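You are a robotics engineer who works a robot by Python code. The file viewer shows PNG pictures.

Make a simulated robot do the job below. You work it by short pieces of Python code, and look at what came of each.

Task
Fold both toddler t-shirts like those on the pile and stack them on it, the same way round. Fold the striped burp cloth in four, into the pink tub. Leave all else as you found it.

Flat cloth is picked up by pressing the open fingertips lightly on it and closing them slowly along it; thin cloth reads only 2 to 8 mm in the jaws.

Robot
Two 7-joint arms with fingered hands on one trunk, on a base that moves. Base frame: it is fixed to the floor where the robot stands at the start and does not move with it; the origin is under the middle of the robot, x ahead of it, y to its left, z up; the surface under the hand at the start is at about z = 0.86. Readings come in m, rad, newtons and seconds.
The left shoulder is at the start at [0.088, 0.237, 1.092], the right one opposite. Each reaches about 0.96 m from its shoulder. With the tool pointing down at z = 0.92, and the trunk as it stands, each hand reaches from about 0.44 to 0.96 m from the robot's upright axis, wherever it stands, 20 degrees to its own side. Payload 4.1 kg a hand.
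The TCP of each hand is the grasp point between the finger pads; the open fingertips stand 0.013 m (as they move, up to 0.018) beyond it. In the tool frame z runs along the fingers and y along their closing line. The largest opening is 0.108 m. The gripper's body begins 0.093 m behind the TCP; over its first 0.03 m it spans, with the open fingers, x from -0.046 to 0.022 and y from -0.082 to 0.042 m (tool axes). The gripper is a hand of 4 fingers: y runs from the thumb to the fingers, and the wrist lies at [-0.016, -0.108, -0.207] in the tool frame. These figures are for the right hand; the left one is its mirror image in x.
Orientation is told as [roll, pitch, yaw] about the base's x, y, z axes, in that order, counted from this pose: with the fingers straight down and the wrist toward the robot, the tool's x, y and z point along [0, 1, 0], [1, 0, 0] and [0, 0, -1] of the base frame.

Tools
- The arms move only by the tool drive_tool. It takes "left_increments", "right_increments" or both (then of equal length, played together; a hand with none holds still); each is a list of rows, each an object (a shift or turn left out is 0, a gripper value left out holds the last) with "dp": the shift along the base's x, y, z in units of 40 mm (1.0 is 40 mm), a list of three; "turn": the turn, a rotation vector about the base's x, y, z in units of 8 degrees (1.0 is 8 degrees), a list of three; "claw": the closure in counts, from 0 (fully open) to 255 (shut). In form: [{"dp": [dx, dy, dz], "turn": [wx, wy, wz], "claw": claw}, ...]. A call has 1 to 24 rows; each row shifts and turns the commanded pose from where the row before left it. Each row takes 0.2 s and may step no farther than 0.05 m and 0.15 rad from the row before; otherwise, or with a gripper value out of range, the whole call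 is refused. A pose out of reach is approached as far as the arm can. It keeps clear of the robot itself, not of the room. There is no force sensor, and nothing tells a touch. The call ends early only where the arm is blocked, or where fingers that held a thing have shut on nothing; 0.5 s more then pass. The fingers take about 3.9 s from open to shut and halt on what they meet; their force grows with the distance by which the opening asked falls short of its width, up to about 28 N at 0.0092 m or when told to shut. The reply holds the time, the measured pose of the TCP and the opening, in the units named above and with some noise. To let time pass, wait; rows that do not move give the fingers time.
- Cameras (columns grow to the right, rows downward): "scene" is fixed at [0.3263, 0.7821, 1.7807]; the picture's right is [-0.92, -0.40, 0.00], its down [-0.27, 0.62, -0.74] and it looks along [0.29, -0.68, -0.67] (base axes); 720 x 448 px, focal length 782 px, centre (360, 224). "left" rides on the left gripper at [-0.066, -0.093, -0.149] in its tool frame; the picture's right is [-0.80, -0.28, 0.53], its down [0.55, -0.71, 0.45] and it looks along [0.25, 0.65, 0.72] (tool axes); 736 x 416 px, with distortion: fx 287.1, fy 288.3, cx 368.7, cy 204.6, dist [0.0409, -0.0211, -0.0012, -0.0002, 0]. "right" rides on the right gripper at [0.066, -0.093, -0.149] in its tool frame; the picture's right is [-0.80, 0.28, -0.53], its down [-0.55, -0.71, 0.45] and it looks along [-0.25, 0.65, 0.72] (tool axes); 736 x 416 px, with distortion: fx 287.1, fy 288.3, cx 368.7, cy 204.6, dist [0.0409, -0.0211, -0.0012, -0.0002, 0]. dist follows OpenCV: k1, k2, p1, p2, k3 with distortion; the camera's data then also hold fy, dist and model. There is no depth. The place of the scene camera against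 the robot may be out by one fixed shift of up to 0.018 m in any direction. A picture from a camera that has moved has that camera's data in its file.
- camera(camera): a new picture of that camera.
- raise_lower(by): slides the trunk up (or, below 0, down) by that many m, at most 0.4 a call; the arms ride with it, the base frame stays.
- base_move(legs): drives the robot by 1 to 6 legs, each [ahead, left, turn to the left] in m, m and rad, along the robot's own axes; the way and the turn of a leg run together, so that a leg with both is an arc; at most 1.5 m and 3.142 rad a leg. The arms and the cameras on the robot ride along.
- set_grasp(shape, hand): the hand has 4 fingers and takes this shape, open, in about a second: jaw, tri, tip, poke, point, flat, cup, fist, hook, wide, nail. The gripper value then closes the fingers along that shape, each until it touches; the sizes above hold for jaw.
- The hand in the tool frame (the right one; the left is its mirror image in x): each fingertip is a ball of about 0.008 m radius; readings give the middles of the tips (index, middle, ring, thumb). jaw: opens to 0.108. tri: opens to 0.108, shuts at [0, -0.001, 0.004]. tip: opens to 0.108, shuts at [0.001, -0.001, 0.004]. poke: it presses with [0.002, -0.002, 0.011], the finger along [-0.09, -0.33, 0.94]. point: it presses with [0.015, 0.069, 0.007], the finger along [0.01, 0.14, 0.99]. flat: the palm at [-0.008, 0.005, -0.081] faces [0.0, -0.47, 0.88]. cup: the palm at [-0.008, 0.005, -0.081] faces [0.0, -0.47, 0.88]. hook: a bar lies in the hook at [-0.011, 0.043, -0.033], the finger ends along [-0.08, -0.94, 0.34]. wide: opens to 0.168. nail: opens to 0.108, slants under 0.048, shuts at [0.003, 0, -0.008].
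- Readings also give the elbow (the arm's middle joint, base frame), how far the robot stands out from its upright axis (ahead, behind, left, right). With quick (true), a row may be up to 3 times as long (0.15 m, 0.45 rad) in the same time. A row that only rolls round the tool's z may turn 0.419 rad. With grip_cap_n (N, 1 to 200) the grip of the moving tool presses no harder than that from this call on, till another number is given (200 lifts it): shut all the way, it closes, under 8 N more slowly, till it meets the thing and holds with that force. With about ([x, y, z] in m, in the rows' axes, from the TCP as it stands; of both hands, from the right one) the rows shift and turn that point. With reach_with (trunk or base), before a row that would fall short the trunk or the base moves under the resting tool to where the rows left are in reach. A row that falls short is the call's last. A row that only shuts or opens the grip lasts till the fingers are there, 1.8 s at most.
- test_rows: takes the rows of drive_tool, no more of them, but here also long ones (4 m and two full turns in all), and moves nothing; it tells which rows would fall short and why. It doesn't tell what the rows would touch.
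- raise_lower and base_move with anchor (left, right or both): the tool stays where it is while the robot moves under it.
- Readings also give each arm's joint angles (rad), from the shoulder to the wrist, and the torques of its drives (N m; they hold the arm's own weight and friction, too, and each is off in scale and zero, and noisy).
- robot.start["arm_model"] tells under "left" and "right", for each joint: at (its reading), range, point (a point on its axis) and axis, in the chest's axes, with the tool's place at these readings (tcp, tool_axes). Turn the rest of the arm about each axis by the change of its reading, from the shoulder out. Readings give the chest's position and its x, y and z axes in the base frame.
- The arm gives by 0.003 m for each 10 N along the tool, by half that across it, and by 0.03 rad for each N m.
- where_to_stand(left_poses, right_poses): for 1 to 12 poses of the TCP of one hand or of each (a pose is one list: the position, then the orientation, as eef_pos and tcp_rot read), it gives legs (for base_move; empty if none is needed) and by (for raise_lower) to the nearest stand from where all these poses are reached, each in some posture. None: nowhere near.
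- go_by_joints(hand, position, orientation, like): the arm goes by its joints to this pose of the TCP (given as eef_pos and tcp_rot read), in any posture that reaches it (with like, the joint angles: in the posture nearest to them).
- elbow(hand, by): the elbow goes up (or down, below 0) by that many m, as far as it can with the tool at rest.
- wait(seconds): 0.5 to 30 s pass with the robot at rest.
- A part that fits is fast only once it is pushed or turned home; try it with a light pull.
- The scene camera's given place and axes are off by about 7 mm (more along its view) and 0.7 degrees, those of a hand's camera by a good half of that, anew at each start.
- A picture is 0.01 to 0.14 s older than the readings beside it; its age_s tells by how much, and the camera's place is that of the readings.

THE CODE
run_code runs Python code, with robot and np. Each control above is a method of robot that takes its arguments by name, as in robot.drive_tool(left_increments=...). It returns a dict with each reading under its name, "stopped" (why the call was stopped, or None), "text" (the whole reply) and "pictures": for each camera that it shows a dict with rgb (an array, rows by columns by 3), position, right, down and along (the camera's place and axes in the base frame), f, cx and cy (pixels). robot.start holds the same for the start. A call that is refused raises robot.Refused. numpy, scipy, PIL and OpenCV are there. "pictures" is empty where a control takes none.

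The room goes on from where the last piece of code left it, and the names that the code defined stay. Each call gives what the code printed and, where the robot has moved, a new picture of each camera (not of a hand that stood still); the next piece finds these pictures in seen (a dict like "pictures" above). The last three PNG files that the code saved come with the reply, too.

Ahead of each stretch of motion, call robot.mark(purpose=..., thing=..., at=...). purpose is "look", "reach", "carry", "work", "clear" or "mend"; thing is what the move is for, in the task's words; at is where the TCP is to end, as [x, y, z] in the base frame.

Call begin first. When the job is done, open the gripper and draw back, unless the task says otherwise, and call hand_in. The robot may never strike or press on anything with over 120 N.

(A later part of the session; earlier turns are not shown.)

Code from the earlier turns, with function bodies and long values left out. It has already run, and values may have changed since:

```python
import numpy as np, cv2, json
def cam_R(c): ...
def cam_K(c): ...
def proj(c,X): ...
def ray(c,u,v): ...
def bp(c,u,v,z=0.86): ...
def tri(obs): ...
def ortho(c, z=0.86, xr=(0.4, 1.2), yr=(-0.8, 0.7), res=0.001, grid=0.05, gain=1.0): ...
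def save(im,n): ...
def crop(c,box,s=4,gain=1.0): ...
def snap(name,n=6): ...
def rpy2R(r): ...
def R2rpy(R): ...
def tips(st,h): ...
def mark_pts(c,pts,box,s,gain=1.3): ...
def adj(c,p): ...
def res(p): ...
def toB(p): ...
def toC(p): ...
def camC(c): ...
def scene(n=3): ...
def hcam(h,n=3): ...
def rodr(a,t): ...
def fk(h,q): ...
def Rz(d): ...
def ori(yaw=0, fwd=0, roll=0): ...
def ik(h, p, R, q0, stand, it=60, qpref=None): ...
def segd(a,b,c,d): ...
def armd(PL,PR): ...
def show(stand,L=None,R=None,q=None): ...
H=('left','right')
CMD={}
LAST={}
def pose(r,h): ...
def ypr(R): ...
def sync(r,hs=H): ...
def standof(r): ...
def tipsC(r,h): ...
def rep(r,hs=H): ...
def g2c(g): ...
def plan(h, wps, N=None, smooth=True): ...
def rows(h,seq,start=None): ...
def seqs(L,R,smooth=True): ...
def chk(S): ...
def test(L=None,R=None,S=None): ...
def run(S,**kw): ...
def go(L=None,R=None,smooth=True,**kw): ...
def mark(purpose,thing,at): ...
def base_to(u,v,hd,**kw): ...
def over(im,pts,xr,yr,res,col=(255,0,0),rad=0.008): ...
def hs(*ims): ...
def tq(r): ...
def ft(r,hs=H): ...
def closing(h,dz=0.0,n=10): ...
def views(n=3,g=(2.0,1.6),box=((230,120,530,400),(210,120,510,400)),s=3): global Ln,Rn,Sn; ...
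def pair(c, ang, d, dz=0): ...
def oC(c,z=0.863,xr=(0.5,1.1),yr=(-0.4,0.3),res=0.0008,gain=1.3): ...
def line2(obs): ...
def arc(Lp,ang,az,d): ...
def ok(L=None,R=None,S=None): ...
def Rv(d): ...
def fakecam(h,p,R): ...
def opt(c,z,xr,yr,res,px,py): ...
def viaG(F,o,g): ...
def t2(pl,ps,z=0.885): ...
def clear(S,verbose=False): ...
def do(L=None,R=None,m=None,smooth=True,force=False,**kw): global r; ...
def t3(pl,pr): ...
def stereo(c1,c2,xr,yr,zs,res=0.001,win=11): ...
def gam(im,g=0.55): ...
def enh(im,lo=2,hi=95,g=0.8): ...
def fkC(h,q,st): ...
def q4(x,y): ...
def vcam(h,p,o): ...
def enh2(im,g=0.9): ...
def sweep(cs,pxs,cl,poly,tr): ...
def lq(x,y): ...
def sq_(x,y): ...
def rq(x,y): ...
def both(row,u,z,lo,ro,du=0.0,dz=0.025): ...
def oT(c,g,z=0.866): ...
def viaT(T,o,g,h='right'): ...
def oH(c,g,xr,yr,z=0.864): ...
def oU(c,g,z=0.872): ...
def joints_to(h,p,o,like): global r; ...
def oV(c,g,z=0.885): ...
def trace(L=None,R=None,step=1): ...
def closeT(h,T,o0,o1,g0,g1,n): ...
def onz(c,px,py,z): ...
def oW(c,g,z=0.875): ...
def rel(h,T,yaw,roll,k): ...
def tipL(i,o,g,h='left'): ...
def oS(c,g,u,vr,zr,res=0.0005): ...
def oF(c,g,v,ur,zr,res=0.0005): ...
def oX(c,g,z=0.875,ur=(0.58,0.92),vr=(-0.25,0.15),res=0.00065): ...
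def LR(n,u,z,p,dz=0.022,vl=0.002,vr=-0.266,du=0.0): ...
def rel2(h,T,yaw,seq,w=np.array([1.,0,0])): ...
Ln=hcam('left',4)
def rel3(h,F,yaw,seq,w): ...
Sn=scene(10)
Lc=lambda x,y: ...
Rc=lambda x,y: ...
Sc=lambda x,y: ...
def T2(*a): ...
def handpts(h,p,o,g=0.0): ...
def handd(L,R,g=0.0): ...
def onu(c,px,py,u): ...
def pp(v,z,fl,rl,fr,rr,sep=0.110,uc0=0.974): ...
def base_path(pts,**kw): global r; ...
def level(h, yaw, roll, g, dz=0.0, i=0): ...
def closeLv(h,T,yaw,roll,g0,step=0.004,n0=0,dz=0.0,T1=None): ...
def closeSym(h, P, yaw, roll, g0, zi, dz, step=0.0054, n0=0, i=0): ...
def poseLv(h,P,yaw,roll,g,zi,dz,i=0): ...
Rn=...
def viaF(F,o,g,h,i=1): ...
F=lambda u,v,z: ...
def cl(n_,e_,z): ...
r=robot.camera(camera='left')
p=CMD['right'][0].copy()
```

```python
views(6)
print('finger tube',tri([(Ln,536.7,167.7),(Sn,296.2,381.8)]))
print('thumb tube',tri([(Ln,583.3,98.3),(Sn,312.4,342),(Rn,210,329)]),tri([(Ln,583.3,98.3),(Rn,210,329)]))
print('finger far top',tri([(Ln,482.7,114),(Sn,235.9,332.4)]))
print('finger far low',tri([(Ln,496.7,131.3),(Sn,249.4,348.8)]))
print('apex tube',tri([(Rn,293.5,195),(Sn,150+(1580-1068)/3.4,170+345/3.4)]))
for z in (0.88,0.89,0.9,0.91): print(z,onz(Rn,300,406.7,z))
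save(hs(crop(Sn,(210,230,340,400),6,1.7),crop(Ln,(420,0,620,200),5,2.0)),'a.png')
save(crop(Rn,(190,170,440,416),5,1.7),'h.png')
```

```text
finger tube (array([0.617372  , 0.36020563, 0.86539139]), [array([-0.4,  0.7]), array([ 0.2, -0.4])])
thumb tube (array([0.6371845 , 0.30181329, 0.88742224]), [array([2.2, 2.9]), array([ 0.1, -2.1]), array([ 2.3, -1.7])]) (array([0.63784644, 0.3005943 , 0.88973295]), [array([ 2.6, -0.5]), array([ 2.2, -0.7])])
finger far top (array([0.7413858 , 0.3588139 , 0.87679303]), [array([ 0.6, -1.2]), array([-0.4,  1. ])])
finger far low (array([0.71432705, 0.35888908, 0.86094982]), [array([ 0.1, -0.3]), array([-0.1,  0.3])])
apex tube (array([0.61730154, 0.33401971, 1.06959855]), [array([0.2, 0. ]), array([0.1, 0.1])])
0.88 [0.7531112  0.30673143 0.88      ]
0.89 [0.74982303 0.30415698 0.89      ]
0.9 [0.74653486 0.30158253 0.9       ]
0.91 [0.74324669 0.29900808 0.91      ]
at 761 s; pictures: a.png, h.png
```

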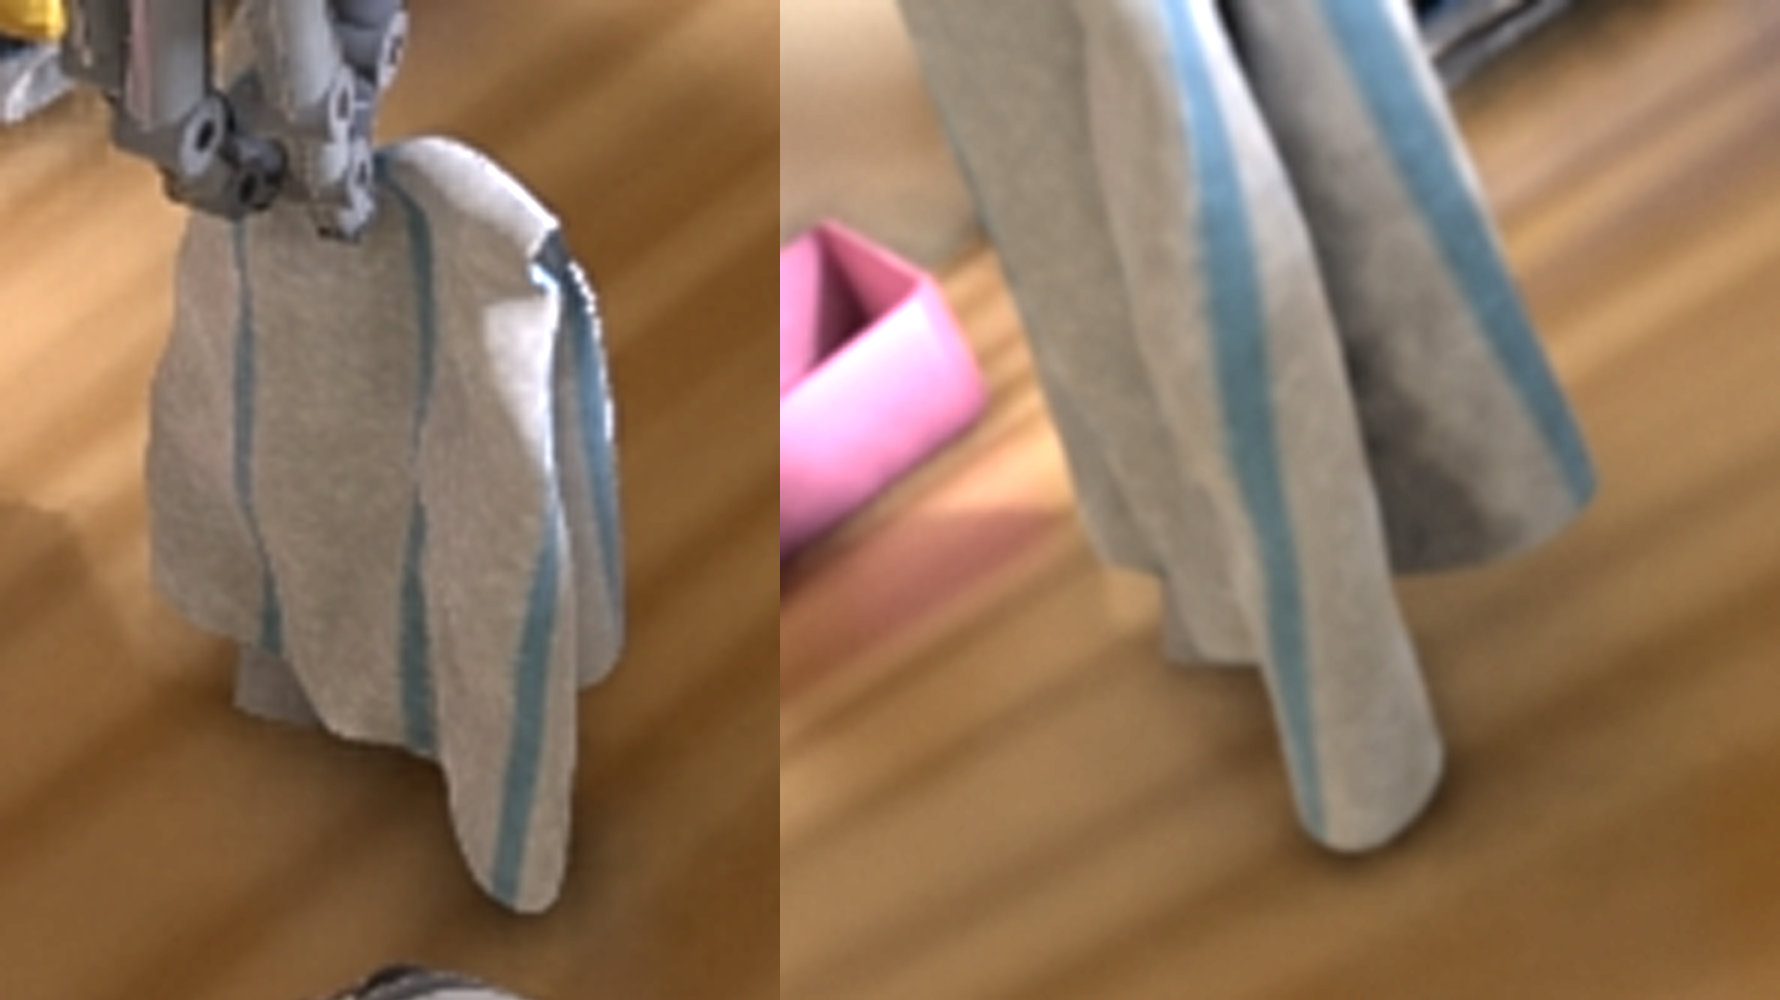

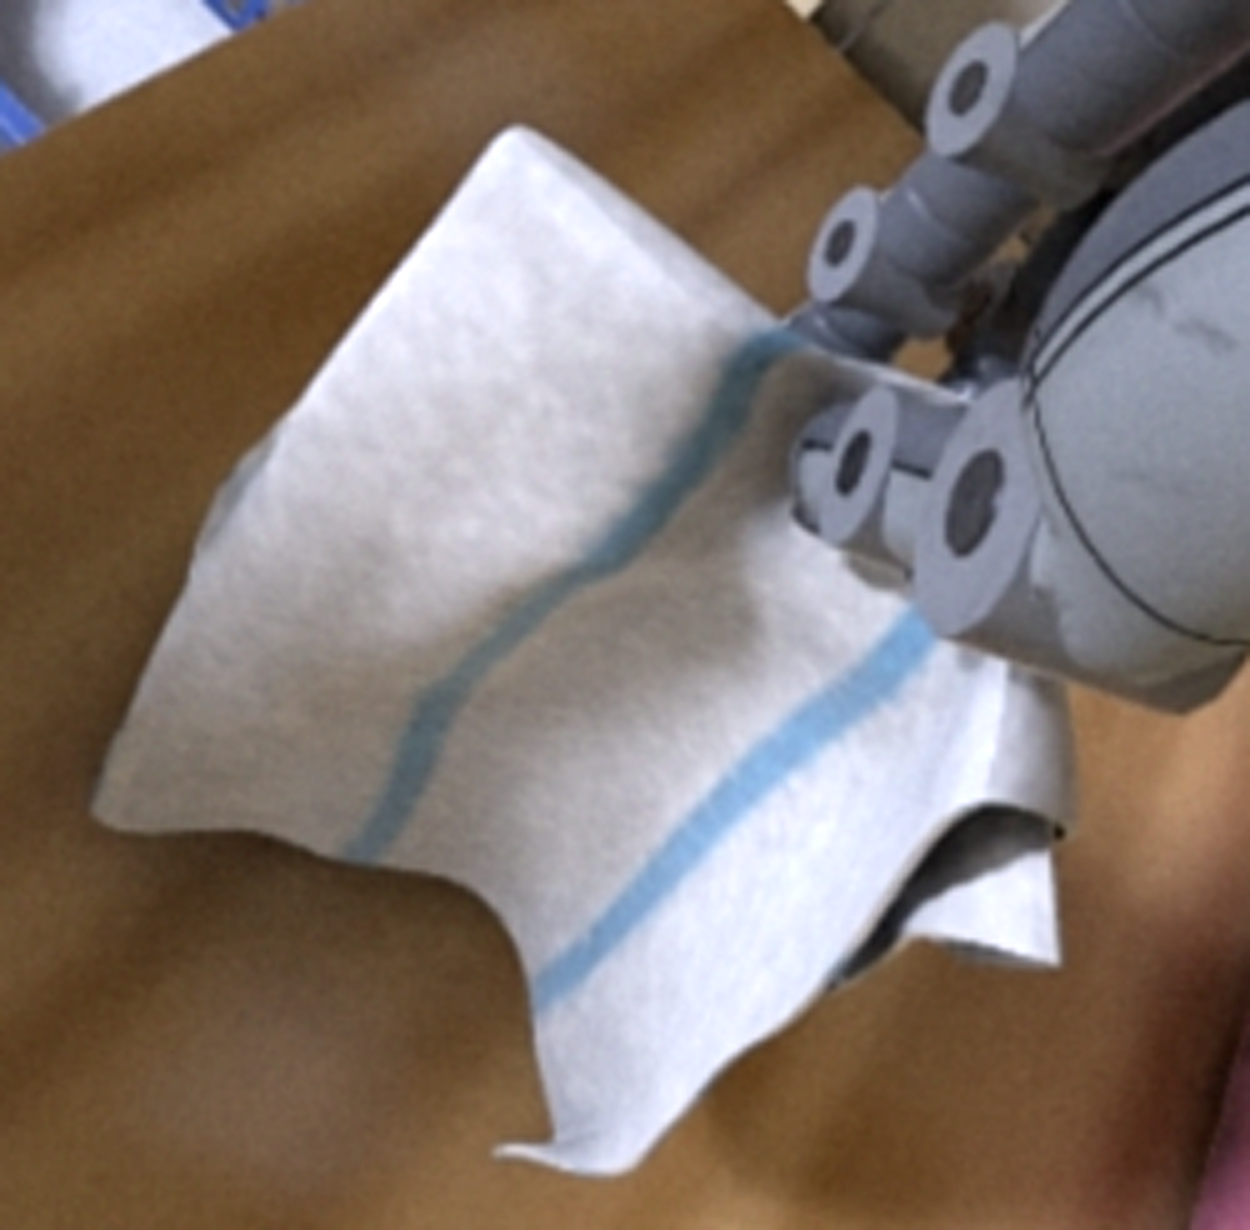

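```python
print([k for k in r.keys()]); print(r['text'][:2500])
save(crop(Rn,(0,0,736,416),2.5,2.6),'a.png')
save(hs(crop(Sn,(0,190,200,390),4.5,1.6),crop(Ln,(320,30,480,170),6.4,1.9)),'b.png')
```

```text
['stopped', 'text', 'time', 'left_eef_pos', 'left_tcp_rot', 'left_finger_gap', 'left_shape', 'left_fingertips', 'left_joint angles', 'left_joint torques', 'left_elbow', 'right_eef_pos', 'right_tcp_rot', 'right_finger_gap', 'right_shape', 'right_fingertips', 'right_joint angles', 'right_joint torques', 'right_elbow', "right joints allow a turn about the tool's z of", 'trunk travel left (down, up)', 'robot x, y, heading', 'stands out', 'chest position', 'chest axes', 'pictures']
time: 758.2
left_eef_pos: [0.6336, 0.3296, 0.9469]
left_tcp_rot: [0.002, -0.312, -0.188]
left_finger_gap: 0.0592
left_shape: jaw
left_fingertips: [[-0.0093, 0.0382, 0.004], [0.0104, 0.0378, 0.0044], [0.0279, 0.0383, -0.0005], [0.0042, -0.0382, 0.0025]]
left_joint angles: [0.304, 0.932, -0.724, 2.318, 0.099, -1.171, 1.035]
left_joint torques: [12.11, 11.08, 7.69, 4.88, -1.43, 0.53, 0.2]
left_elbow: [0.265, 0.634, 1.034]
right_eef_pos: [0.7451, 0.1409, 1.0658]
right_tcp_rot: [-0.002, -0.073, 1.572]
right_finger_gap: 0.0
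right_shape: jaw
right_fingertips: [[0.0112, 0.009, 0.0055], [-0.0112, 0.008, 0.0058], [-0.0274, 0.002, -0.0005], [0.0017, -0.0044, 0.0007]]
right_joint angles: [1.229, 0.478, -0.784, 1.436, 1.595, -1.307, -0.539]
right_joint torques: [24.96, 4.45, 12.64, 5.56, -0.1, 0.48, 0.21]
right_elbow: [0.51, -0.209, 1.182]
right joints allow a turn about the tool's z of: [3.665, -1.047]
trunk travel left (down, up): [-0.763, 0.177]
robot x, y, heading: [0.0586, 0.1137, -0.02]
stands out: [0.75, 0.29, 0.61, 0.39]
chest position: [0.065, 0.1118, 1.2562]
chest axes: [[0.9998, -0.0197, -0.0041], [0.0197, 0.9998, -0.001], [0.0041, 0.0009, 1.0]]
at 761 s; pictures: a.png, b.png
```

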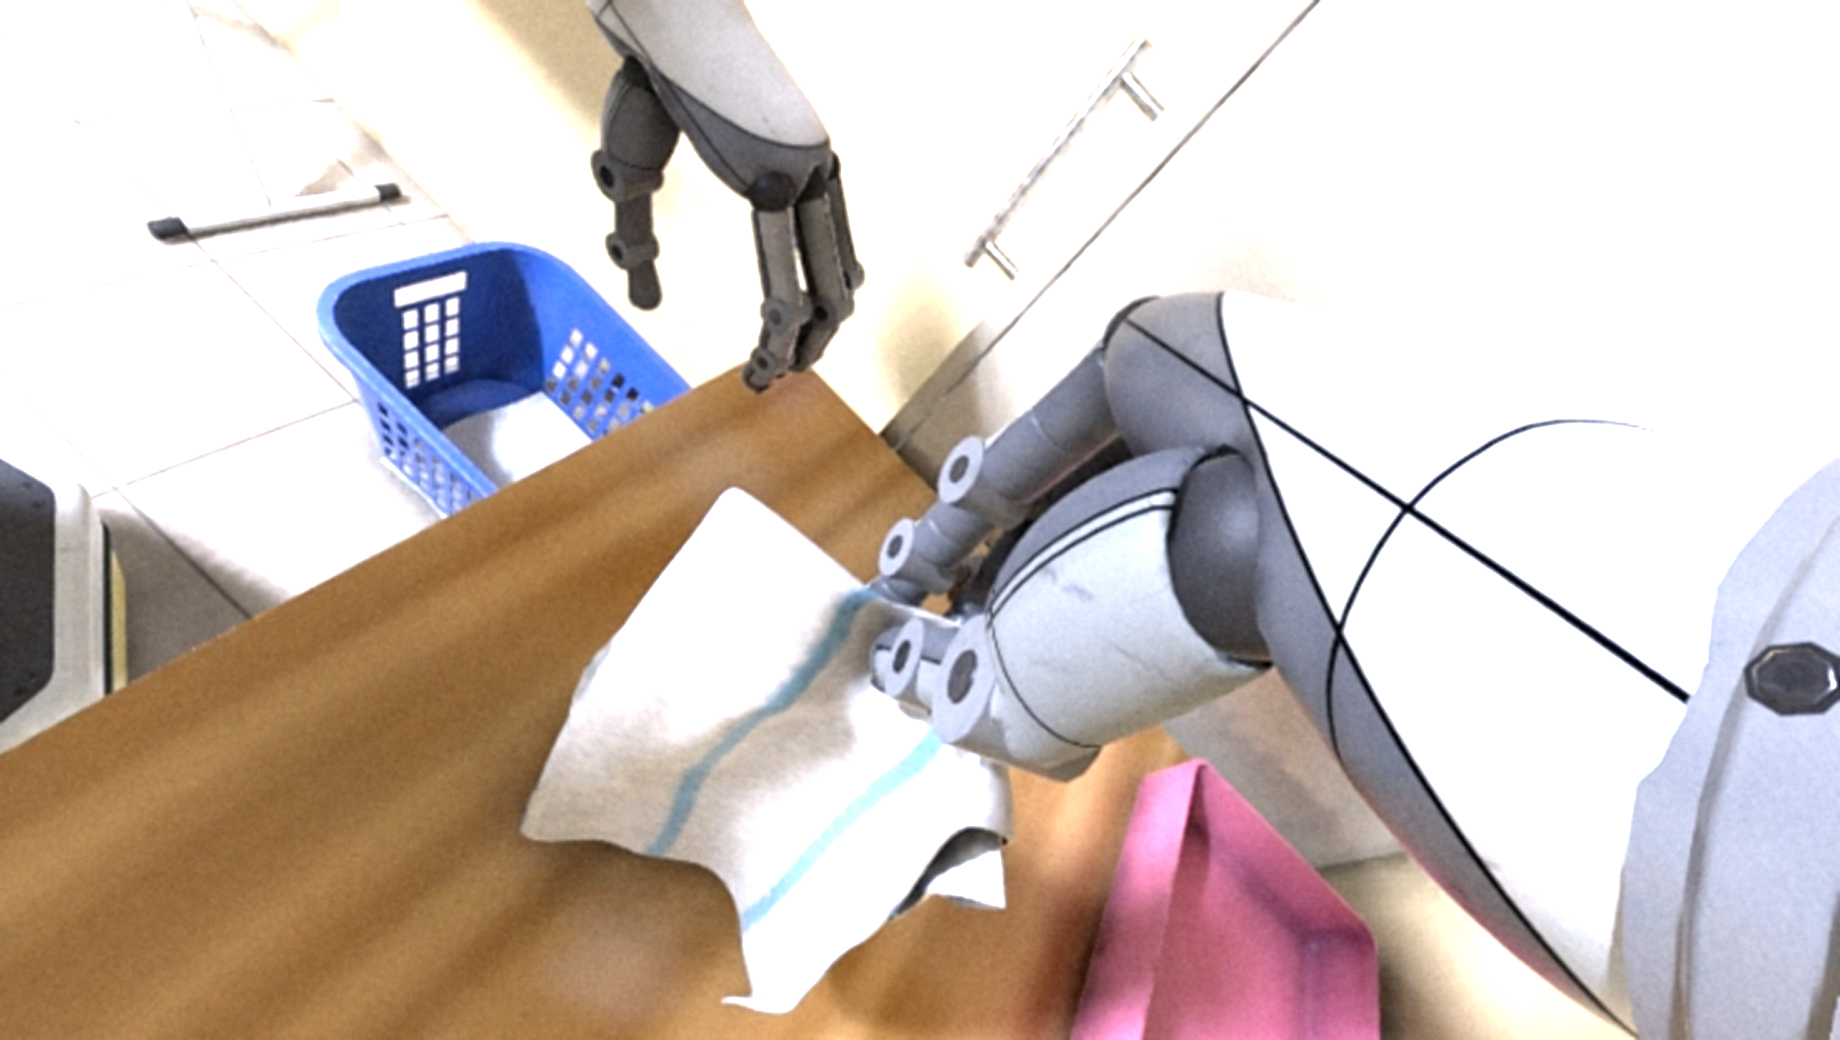

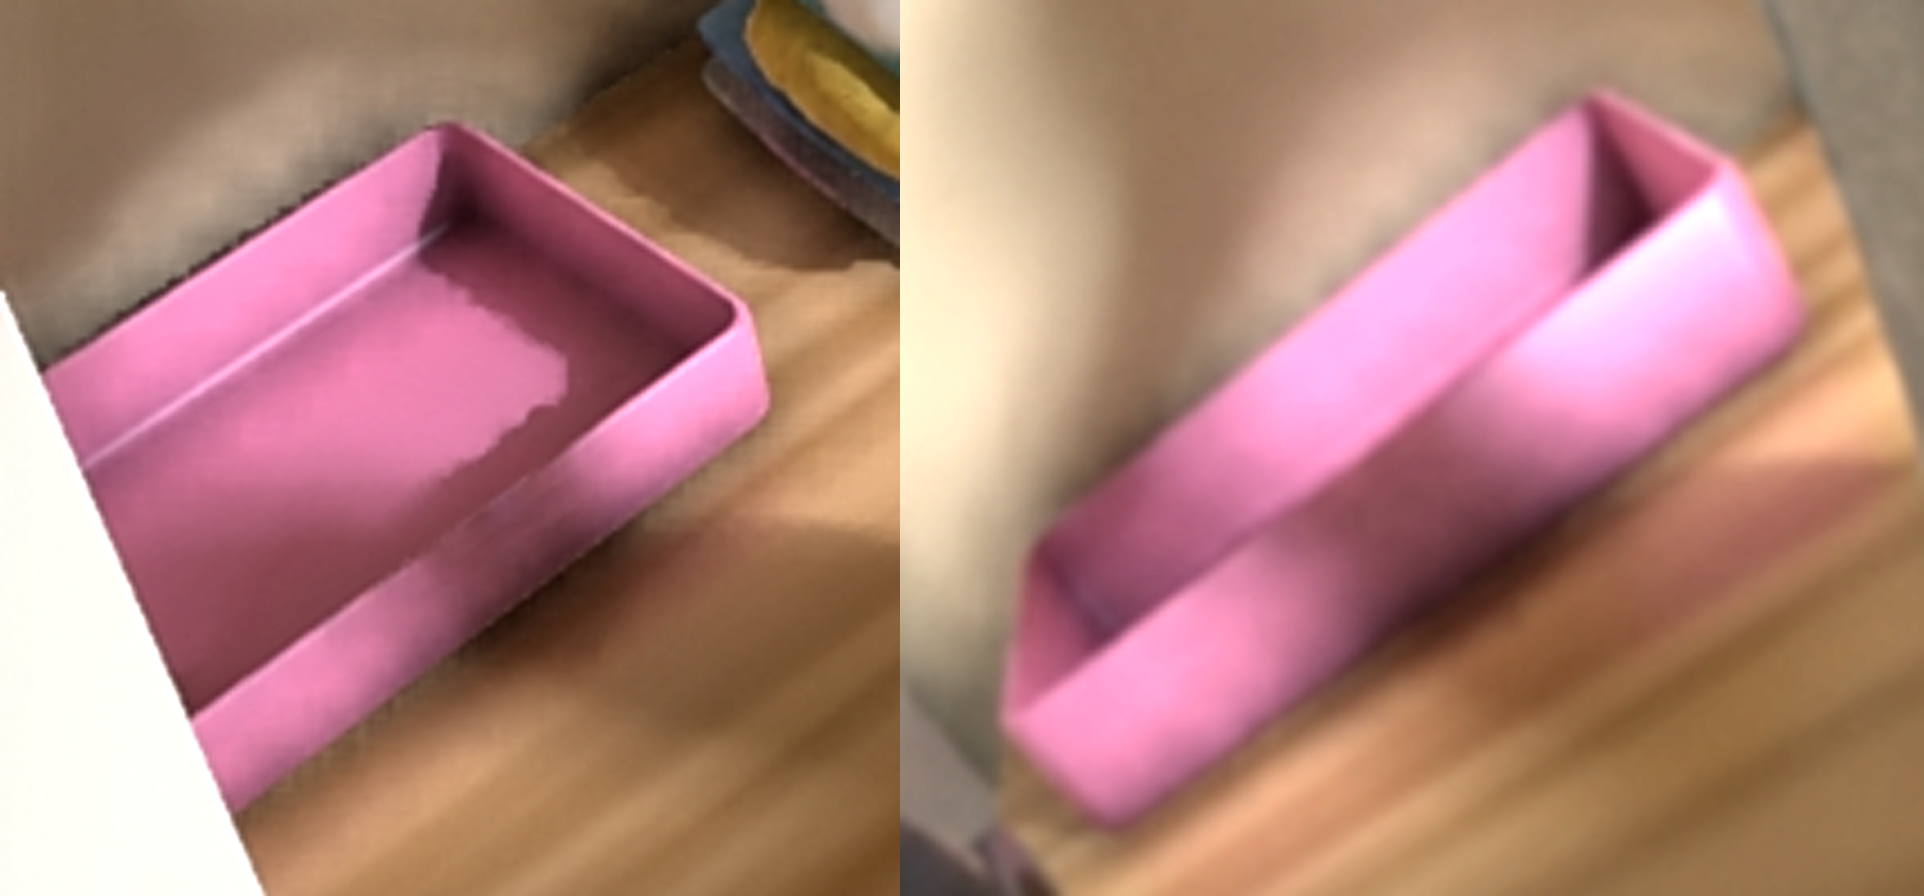

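```python
np.set_printoptions(precision=3,suppress=True)
print(tri([(Sn,165.6,257.8),(Ln,449.7,55)])); print(tri([(Sn,98.9,217.1),(Ln,429.4,44)]))
print(tri([(Ln,336.4,142.8),(Rn,480,304)])); print(tri([(Ln,340.6,115.6),(Rn,548.8,371.2)]))
st=standof(LAST['r'])
def rel(P): d=Rz(st[2]).T@(P-np.array([st[0],st[1],0])); return np.round(d,3),round(np.hypot(*d[:2]),3)
for z in (0.1,0.15,0.2,0.25,0.3):
    print(z,[rel(onz(Rn,x/2.5,y/2.5,z)) for x,y in ((112,555),(124,575),(126,690),(85,490),(100,520),(104,690),(0,440))])
for z in (0.2,0.25,0.3):
    print('basket rim',z,[onz(Rn,x/2.5,y/2.5,z) for x,y in ((318,320),(340,280),(490,242),(480,497),(690,388))])
print('basket foot',[onz(Rn,x/2.5,y/2.5,0) for x,y in ((382,462),(440,518))])
print('handle',[onu(Rn,x/2.5,y/2.5,0.5) for x,y in ((1015,277),(1158,115))])
```

```text
(array([0.919, 0.337, 0.908]), [array([-0.3,  0.6]), array([ 0.3, -0.6])])
(array([1.088, 0.339, 0.903]), [array([ 0.1, -0.1]), array([-0.1,  0.2])])
(array([0.916, 0.584, 0.905]), [array([-0.2, -0.1]), array([-0.2,  0.1])])
(array([1.082, 0.587, 0.905]), [array([-1.2, -0.3]), array([-1.4,  1.1])])
0.1 [(array([0.11 , 0.255, 0.1  ]), np.float64(0.278)), (array([0.136, 0.242, 0.1  ]), np.float64(0.278)), (array([0.235, 0.144, 0.1  ]), np.float64(0.275)), (array([0.032, 0.302, 0.1  ]), np.float64(0.304)), (array([0.07 , 0.282, 0.1  ]), np.float64(0.29)), (array([0.22 , 0.134, 0.1  ]), np.float64(0.258)), (array([-0.067,  0.303,  0.1  ]), np.float64(0.311))]
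0.15 [(array([0.133, 0.241, 0.15 ]), np.float64(0.275)), (array([0.158, 0.229, 0.15 ]), np.float64(0.278)), (array([0.252, 0.134, 0.15 ]), np.float64(0.286)), (array([0.059, 0.286, 0.15 ]), np.float64(0.292)), (array([0.095, 0.266, 0.15 ]), np.float64(0.282)), (array([0.238, 0.126, 0.15 ]), np.float64(0.269)), (array([-0.036,  0.287,  0.15 ]), np.float64(0.289))]
0.2 [(array([0.156, 0.226, 0.2  ]), np.float64(0.275)), (array([0.18 , 0.215, 0.2  ]), np.float64(0.28)), (array([0.27 , 0.125, 0.2  ]), np.float64(0.297)), (array([0.086, 0.269, 0.2  ]), np.float64(0.282)), (array([0.12, 0.25, 0.2 ]), np.float64(0.278)), (array([0.257, 0.117, 0.2  ]), np.float64(0.282)), (array([-0.005,  0.27 ,  0.2  ]), np.float64(0.27))]
0.25 [(array([0.18 , 0.212, 0.25 ]), np.float64(0.278)), (array([0.202, 0.201, 0.25 ]), np.float64(0.285)), (array([0.287, 0.115, 0.25 ]), np.float64(0.31)), (array([0.112, 0.253, 0.25 ]), np.float64(0.277)), (array([0.145, 0.235, 0.25 ]), np.float64(0.276)), (array([0.275, 0.108, 0.25 ]), np.float64(0.295)), (array([0.026, 0.254, 0.25 ]), np.float64(0.255))]
0.3 [(array([0.203, 0.197, 0.3  ]), np.float64(0.283)), (array([0.224, 0.187, 0.3  ]), np.float64(0.292)), (array([0.305, 0.106, 0.3  ]), np.float64(0.323)), (array([0.139, 0.236, 0.3  ]), np.float64(0.274)), (array([0.17 , 0.219, 0.3  ]), np.float64(0.277)), (array([0.293, 0.099, 0.3  ]), np.float64(0.309)), (array([0.058, 0.237, 0.3  ]), np.float64(0.244))]
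basket rim 0.2 [array([-0.079,  0.725,  0.2  ]), array([-0.132,  0.791,  0.2  ]), array([-0.135,  1.035,  0.2  ]), array([0.248, 0.705, 0.2  ]), array([0.249, 1.124, 0.2  ])]
basket rim 0.25 [array([-0.044,  0.7  ,  0.25 ]), array([-0.093,  0.763,  0.25 ]), array([-0.097,  0.995,  0.25 ]), array([0.268, 0.681, 0.25 ]), array([0.269, 1.079, 0.25 ])]
basket rim 0.3 [array([-0.008,  0.675,  0.3  ]), array([-0.055,  0.735,  0.3  ]), array([-0.058,  0.954,  0.3  ]), array([0.287, 0.657, 0.3  ]), array([0.288, 1.035, 0.3  ])]
basket foot [array([ 0.046,  0.731, -0.   ]), array([0.169, 0.731, 0.   ])]
handle [array([0.5  , 1.712, 0.532]), array([0.5  , 1.709, 0.927])]
at 761 s; pictures: none, as the robot has not moved
```

```python
p=CMD['right'][0].copy()
W=[(3,p+[0.005,-0.002,0.022],(105,6,0),0.0),(14,np.array([0.785,0.30,1.11]),(94,24,-3),0.0)]
trace(None,W,3)
q={h:np.array(LAST['r'][h+'_joint angles']) for h in H}
qq=show(standof(LAST['r']),None,((0.785,0.30,1.11),(94,24,-3)),q)
LP=((0.52,0.49,0.945),(5,18,0))
for st in ((0.07,0.18,22,1.256),(0.12,0.24,30,1.256),(0.17,0.30,38,1.256)):
    qq=show(st,LP,((0.785,0.30,1.11),(94,24,-3)),qq)
for x in (((0.9,0.295,1.115),(92,30,-4)),((1.0,0.295,1.10),(92,30,-4)),((1.0,0.30,1.075),(92,28,-4)),((1.0,0.38,1.06),(92,25,-4)),((1.0,0.44,1.02),(92,22,-4)),((1.0,0.49,0.96),(92,18,-4)),((1.0,0.543,0.895),(92,15,-4))):
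    qq=show(st,None,x,qq); print('     ',handd(LP,x)[2][2:])
print(do(None,W,m=('carry','striped burp cloth')))
views(4)
save(hs(crop(Sn,(130,130,330,370),4,1.7),crop(Ln,(380,0,620,240),4,2.0)),'a.png')
save(crop(Rn,(150,140,460,416),4,2.0),'h.png')
```

```text
0  r [ 1.25  0.47 -0.78  1.38  1.62 -1.31 -0.57] el [ 0.54 -0.05  1.19] e 0.000 0.25
3  r [ 1.25  0.49 -0.76  1.39  1.64 -1.28 -0.56] el [ 0.54 -0.06  1.19] e 0.000 0.27
6  r [ 1.22  0.53 -0.73  1.4   1.64 -1.21 -0.56] el [ 0.54 -0.08  1.19] e 0.000 0.29
9  r [ 1.19  0.54 -0.68  1.36  1.67 -1.16 -0.61] el [ 0.54 -0.09  1.18] e 0.000 0.32
12  r [ 1.18  0.55 -0.62  1.25  1.7  -1.12 -0.71] el [ 0.54 -0.09  1.18] e 0.000 0.35
13  r [ 1.18  0.54 -0.6   1.2   1.72 -1.12 -0.76] el [ 0.54 -0.09  1.18] e 0.000 0.37
every row is in reach
  right ((0.785, 0.3, 1.11), (94, 24, -3)) err 0.000 0.0 [ 1.17  0.53 -0.57  1.2   1.7  -1.13 -0.75] elbow [ 0.54 -0.09  1.17] wrist [0.8  0.12 1.26]
  left ((0.52, 0.49, 0.945), (5, 18, 0)) err 0.000 0.0 [ 0.4   0.73 -0.91  2.35 -0.   -1.31  1.  ] elbow [0.11 0.7  0.99] wrist [0.35 0.49 1.11]
  right ((0.785, 0.3, 1.11), (94, 24, -3)) err 0.000 0.0 [ 0.91  0.86 -0.48  1.66  1.72 -1.07 -0.56] elbow [ 0.58 -0.12  1.15] wrist [0.8  0.12 1.26]
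   dist [0.6  0.47 0.56 0.37]
  left ((0.52, 0.49, 0.945), (5, 18, 0)) err 0.000 0.0 [ 0.42  0.5  -1.07  2.38 -0.13 -1.46  0.93] elbow [0.14 0.7  0.95] wrist [0.35 0.49 1.11]
  right ((0.785, 0.3, 1.11), (94, 24, -3)) err 0.000 0.0 [ 0.53  1.19 -0.22  1.99  1.82 -0.98 -0.49] elbow [ 0.61 -0.15  1.16] wrist [0.8  0.12 1.26]
   dist [0.6  0.47 0.56 0.37]
  left ((0.52, 0.49, 0.945), (5, 18, 0)) err 0.000 0.0 [ 0.34  0.27 -1.23  2.39 -0.28 -1.56  0.79] elbow [0.15 0.67 0.91] wrist [0.35 0.49 1.11]
  right ((0.785, 0.3, 1.11), (94, 24, -3)) err 0.000 0.0 [-0.15  1.33  0.39  2.21  1.97 -0.93 -0.54] elbow [ 0.6  -0.15  1.17] wrist [0.8  0.12 1.26]
   dist [0.6  0.47 0.56 0.37]
  right ((0.9, 0.295, 1.115), (92, 30, -4)) err 0.000 0.0 [ 0.14  1.2   0.28  1.82  2.   -1.1  -0.74] elbow [ 0.64 -0.09  1.13] wrist [0.91 0.1  1.24]
      [np.float64(0.132), np.float64(0.032)]
  right ((1.0, 0.295, 1.1), (92, 30, -4)) err 0.000 0.0 [ 0.47  1.12  0.13  1.37  1.96 -1.3  -0.95] elbow [ 0.7  -0.02  1.14] wrist [1.01 0.1  1.23]
      [np.float64(0.032), np.float64(0.047)]
  right ((1.0, 0.3, 1.075), (92, 28, -4)) err 0.000 0.0 [ 0.47  1.09  0.11  1.37  1.91 -1.29 -0.96] elbow [ 0.7  -0.01  1.13] wrist [1.01 0.11 1.21]
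      [np.float64(0.032), np.float64(0.065)]
  right ((1.0, 0.38, 1.06), (92, 25, -4)) err 0.000 0.0 [ 0.59  1.03 -0.07  1.39  1.79 -1.2  -0.87] elbow [0.71 0.03 1.12] wrist [1.01 0.19 1.2 ]
      [np.float64(0.032), np.float64(0.07)]
  right ((1.0, 0.44, 1.02), (92, 22, -4)) err 0.000 0.0 [ 0.68  0.94 -0.21  1.34  1.69 -1.13 -0.84] elbow [0.72 0.08 1.11] wrist [1.01 0.26 1.17]
      [np.float64(0.032), np.float64(0.101)]
  right ((1.0, 0.49, 0.96), (92, 18, -4)) err 0.000 0.0 [ 0.75  0.83 -0.34  1.22  1.59 -1.07 -0.87] elbow [0.73 0.12 1.1 ] wrist [1.01 0.32 1.12]
      [np.float64(0.033), np.float64(0.149)]
  right ((1.0, 0.543, 0.895), (92, 15, -4)) err 0.000 0.0 [ 0.84  0.68 -0.42  0.99  1.52 -1.02 -0.96] elbow [0.72 0.19 1.09] wrist [1.01 0.38 1.07]
      [np.float64(0.033), np.float64(0.205)]
t 764.2 stopped: None stand [ 0.025  0.125 14.754  1.256]
  right [0.785 0.298 1.11 ] [94.  24.  -3.3] d [ 0.3 -1.5  0.1] gap 0.0 tipz [1.1   1.101 1.105 1.1  ] q [ 1.15  0.55 -0.57  1.28  1.68 -1.12 -0.71] elb [ 0.54 -0.1   1.17]
True
at 765 s; pictures: scene, right, a.png, h.png
```

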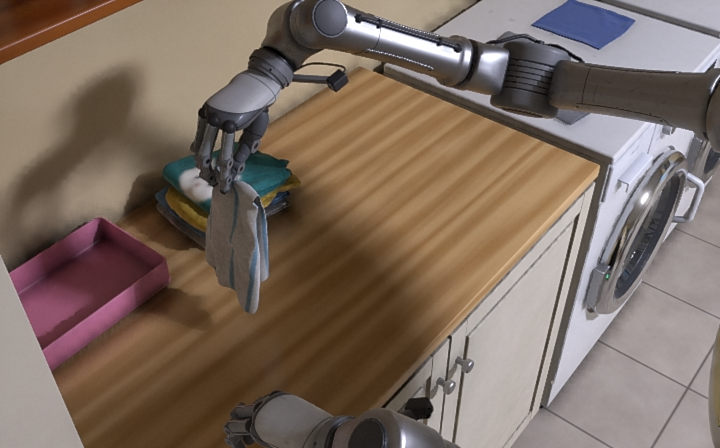

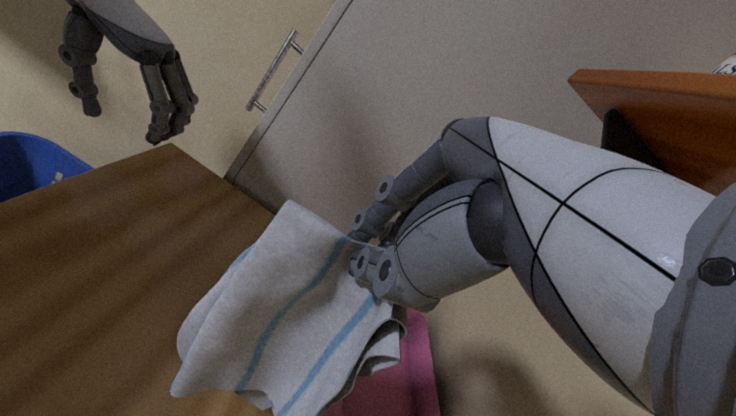

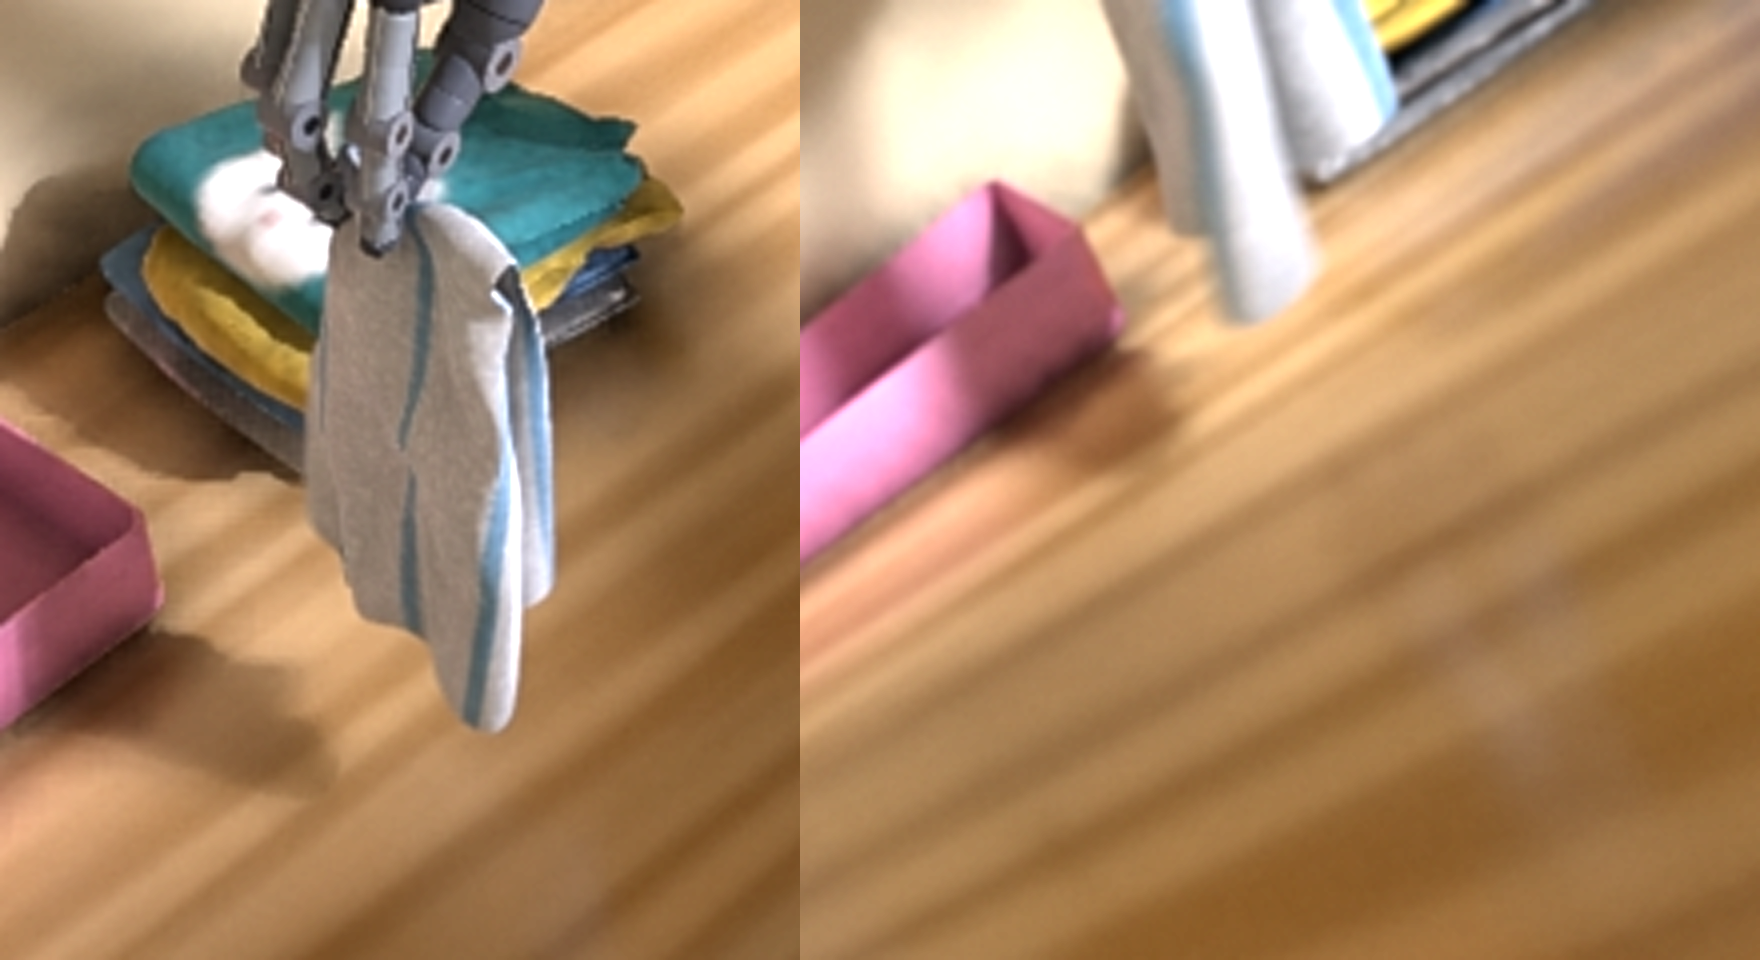

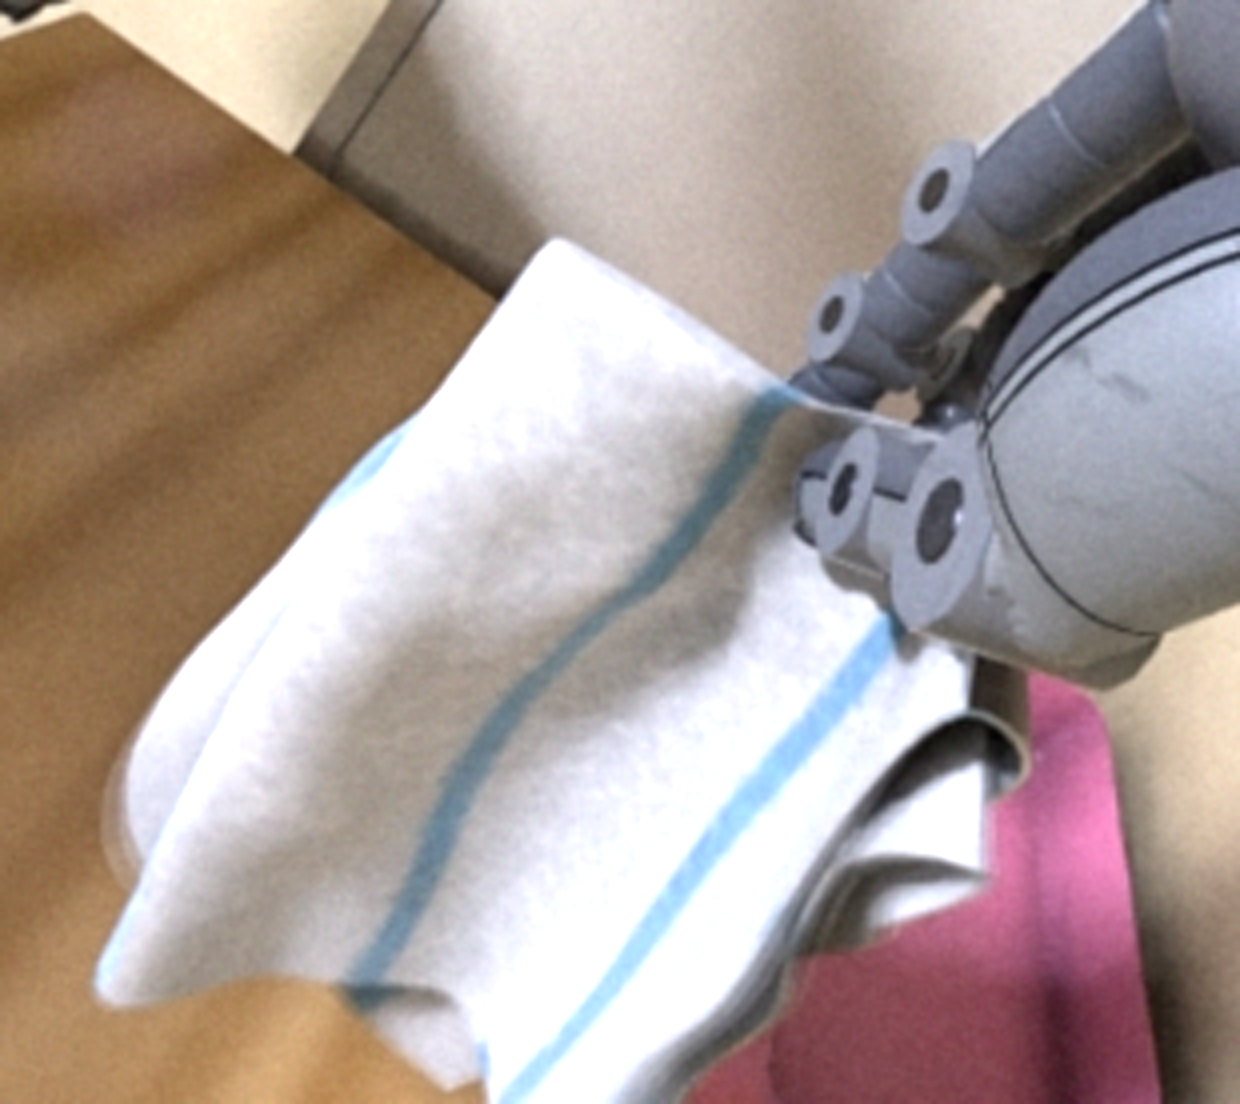

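```python
mark('carry','striped burp cloth',CMD['right'][0])
keep={h:[np.array(CMD[h][0]),np.array(CMD[h][1]),CMD[h][2]] for h in H}
r=base_to(0.172,0.29,35,anchor='both')
print(r['text'][:300]); print(CMD)
CMD['right'][2]=255
views(4)
save(hs(crop(Sn,(130,130,330,370),4,1.7),crop(Ln,(380,0,620,240),4,2.0)),'a.png')
save(crop(Rn,(150,140,460,416),4,2.0),'h.png')
```

```text
t 770.5 stopped: None stand [ 0.173  0.29  35.323  1.257]
  left [0.518 0.492 0.947] [ 5.4 17.9  0. ] d [0. 0. 0.] gap 0.0592 tipz [0.947 0.947 0.951 0.925] q [ 0.42  0.39 -1.29  2.46 -0.29 -1.59  0.94] elb [0.17 0.71 0.93]
  right [0.785 0.301 1.11 ] [94.4 24.3 -3. ] d [0. 0. 0.] gap 0.0 tipz [1.1   1.101 1.105 1.1  ] q [-0.02  1.35  0.25  2.23  1.94 -0.88 -0.51] elb [ 0.61 -0.16  1.18]
time: 770.5
left_eef_pos: [0.6325, 0.3311, 0.9471]
left_tcp_rot: [0.0, -0.312, -0.183]
left_finger_gap: 0.0592
left_shape: jaw
left_fingertips: [[-0.0093, 0.0382, 0.004], [0.0104, 0.0378, 0.0044], [0.0279, 0.0383, -0.0005], [0.0042, -0.0382, 0.0025]]
left_joint angles: [0.415, 0.394, -1.286, 2.459, 
{'left': [array([0.518, 0.492, 0.947]), array([[-0.094,  0.947,  0.306],
       [ 0.996,  0.09 ,  0.029],
       [ 0.   ,  0.307, -0.952]]), 113], 'right': [array([0.785, 0.301, 1.11 ]), array([[-0.997, -0.07 ,  0.02 ],
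       [-0.055,  0.909,  0.414],
       [-0.047,  0.411, -0.91 ]]), 255]}
at 771 s; pictures: scene, a.png, h.png
```

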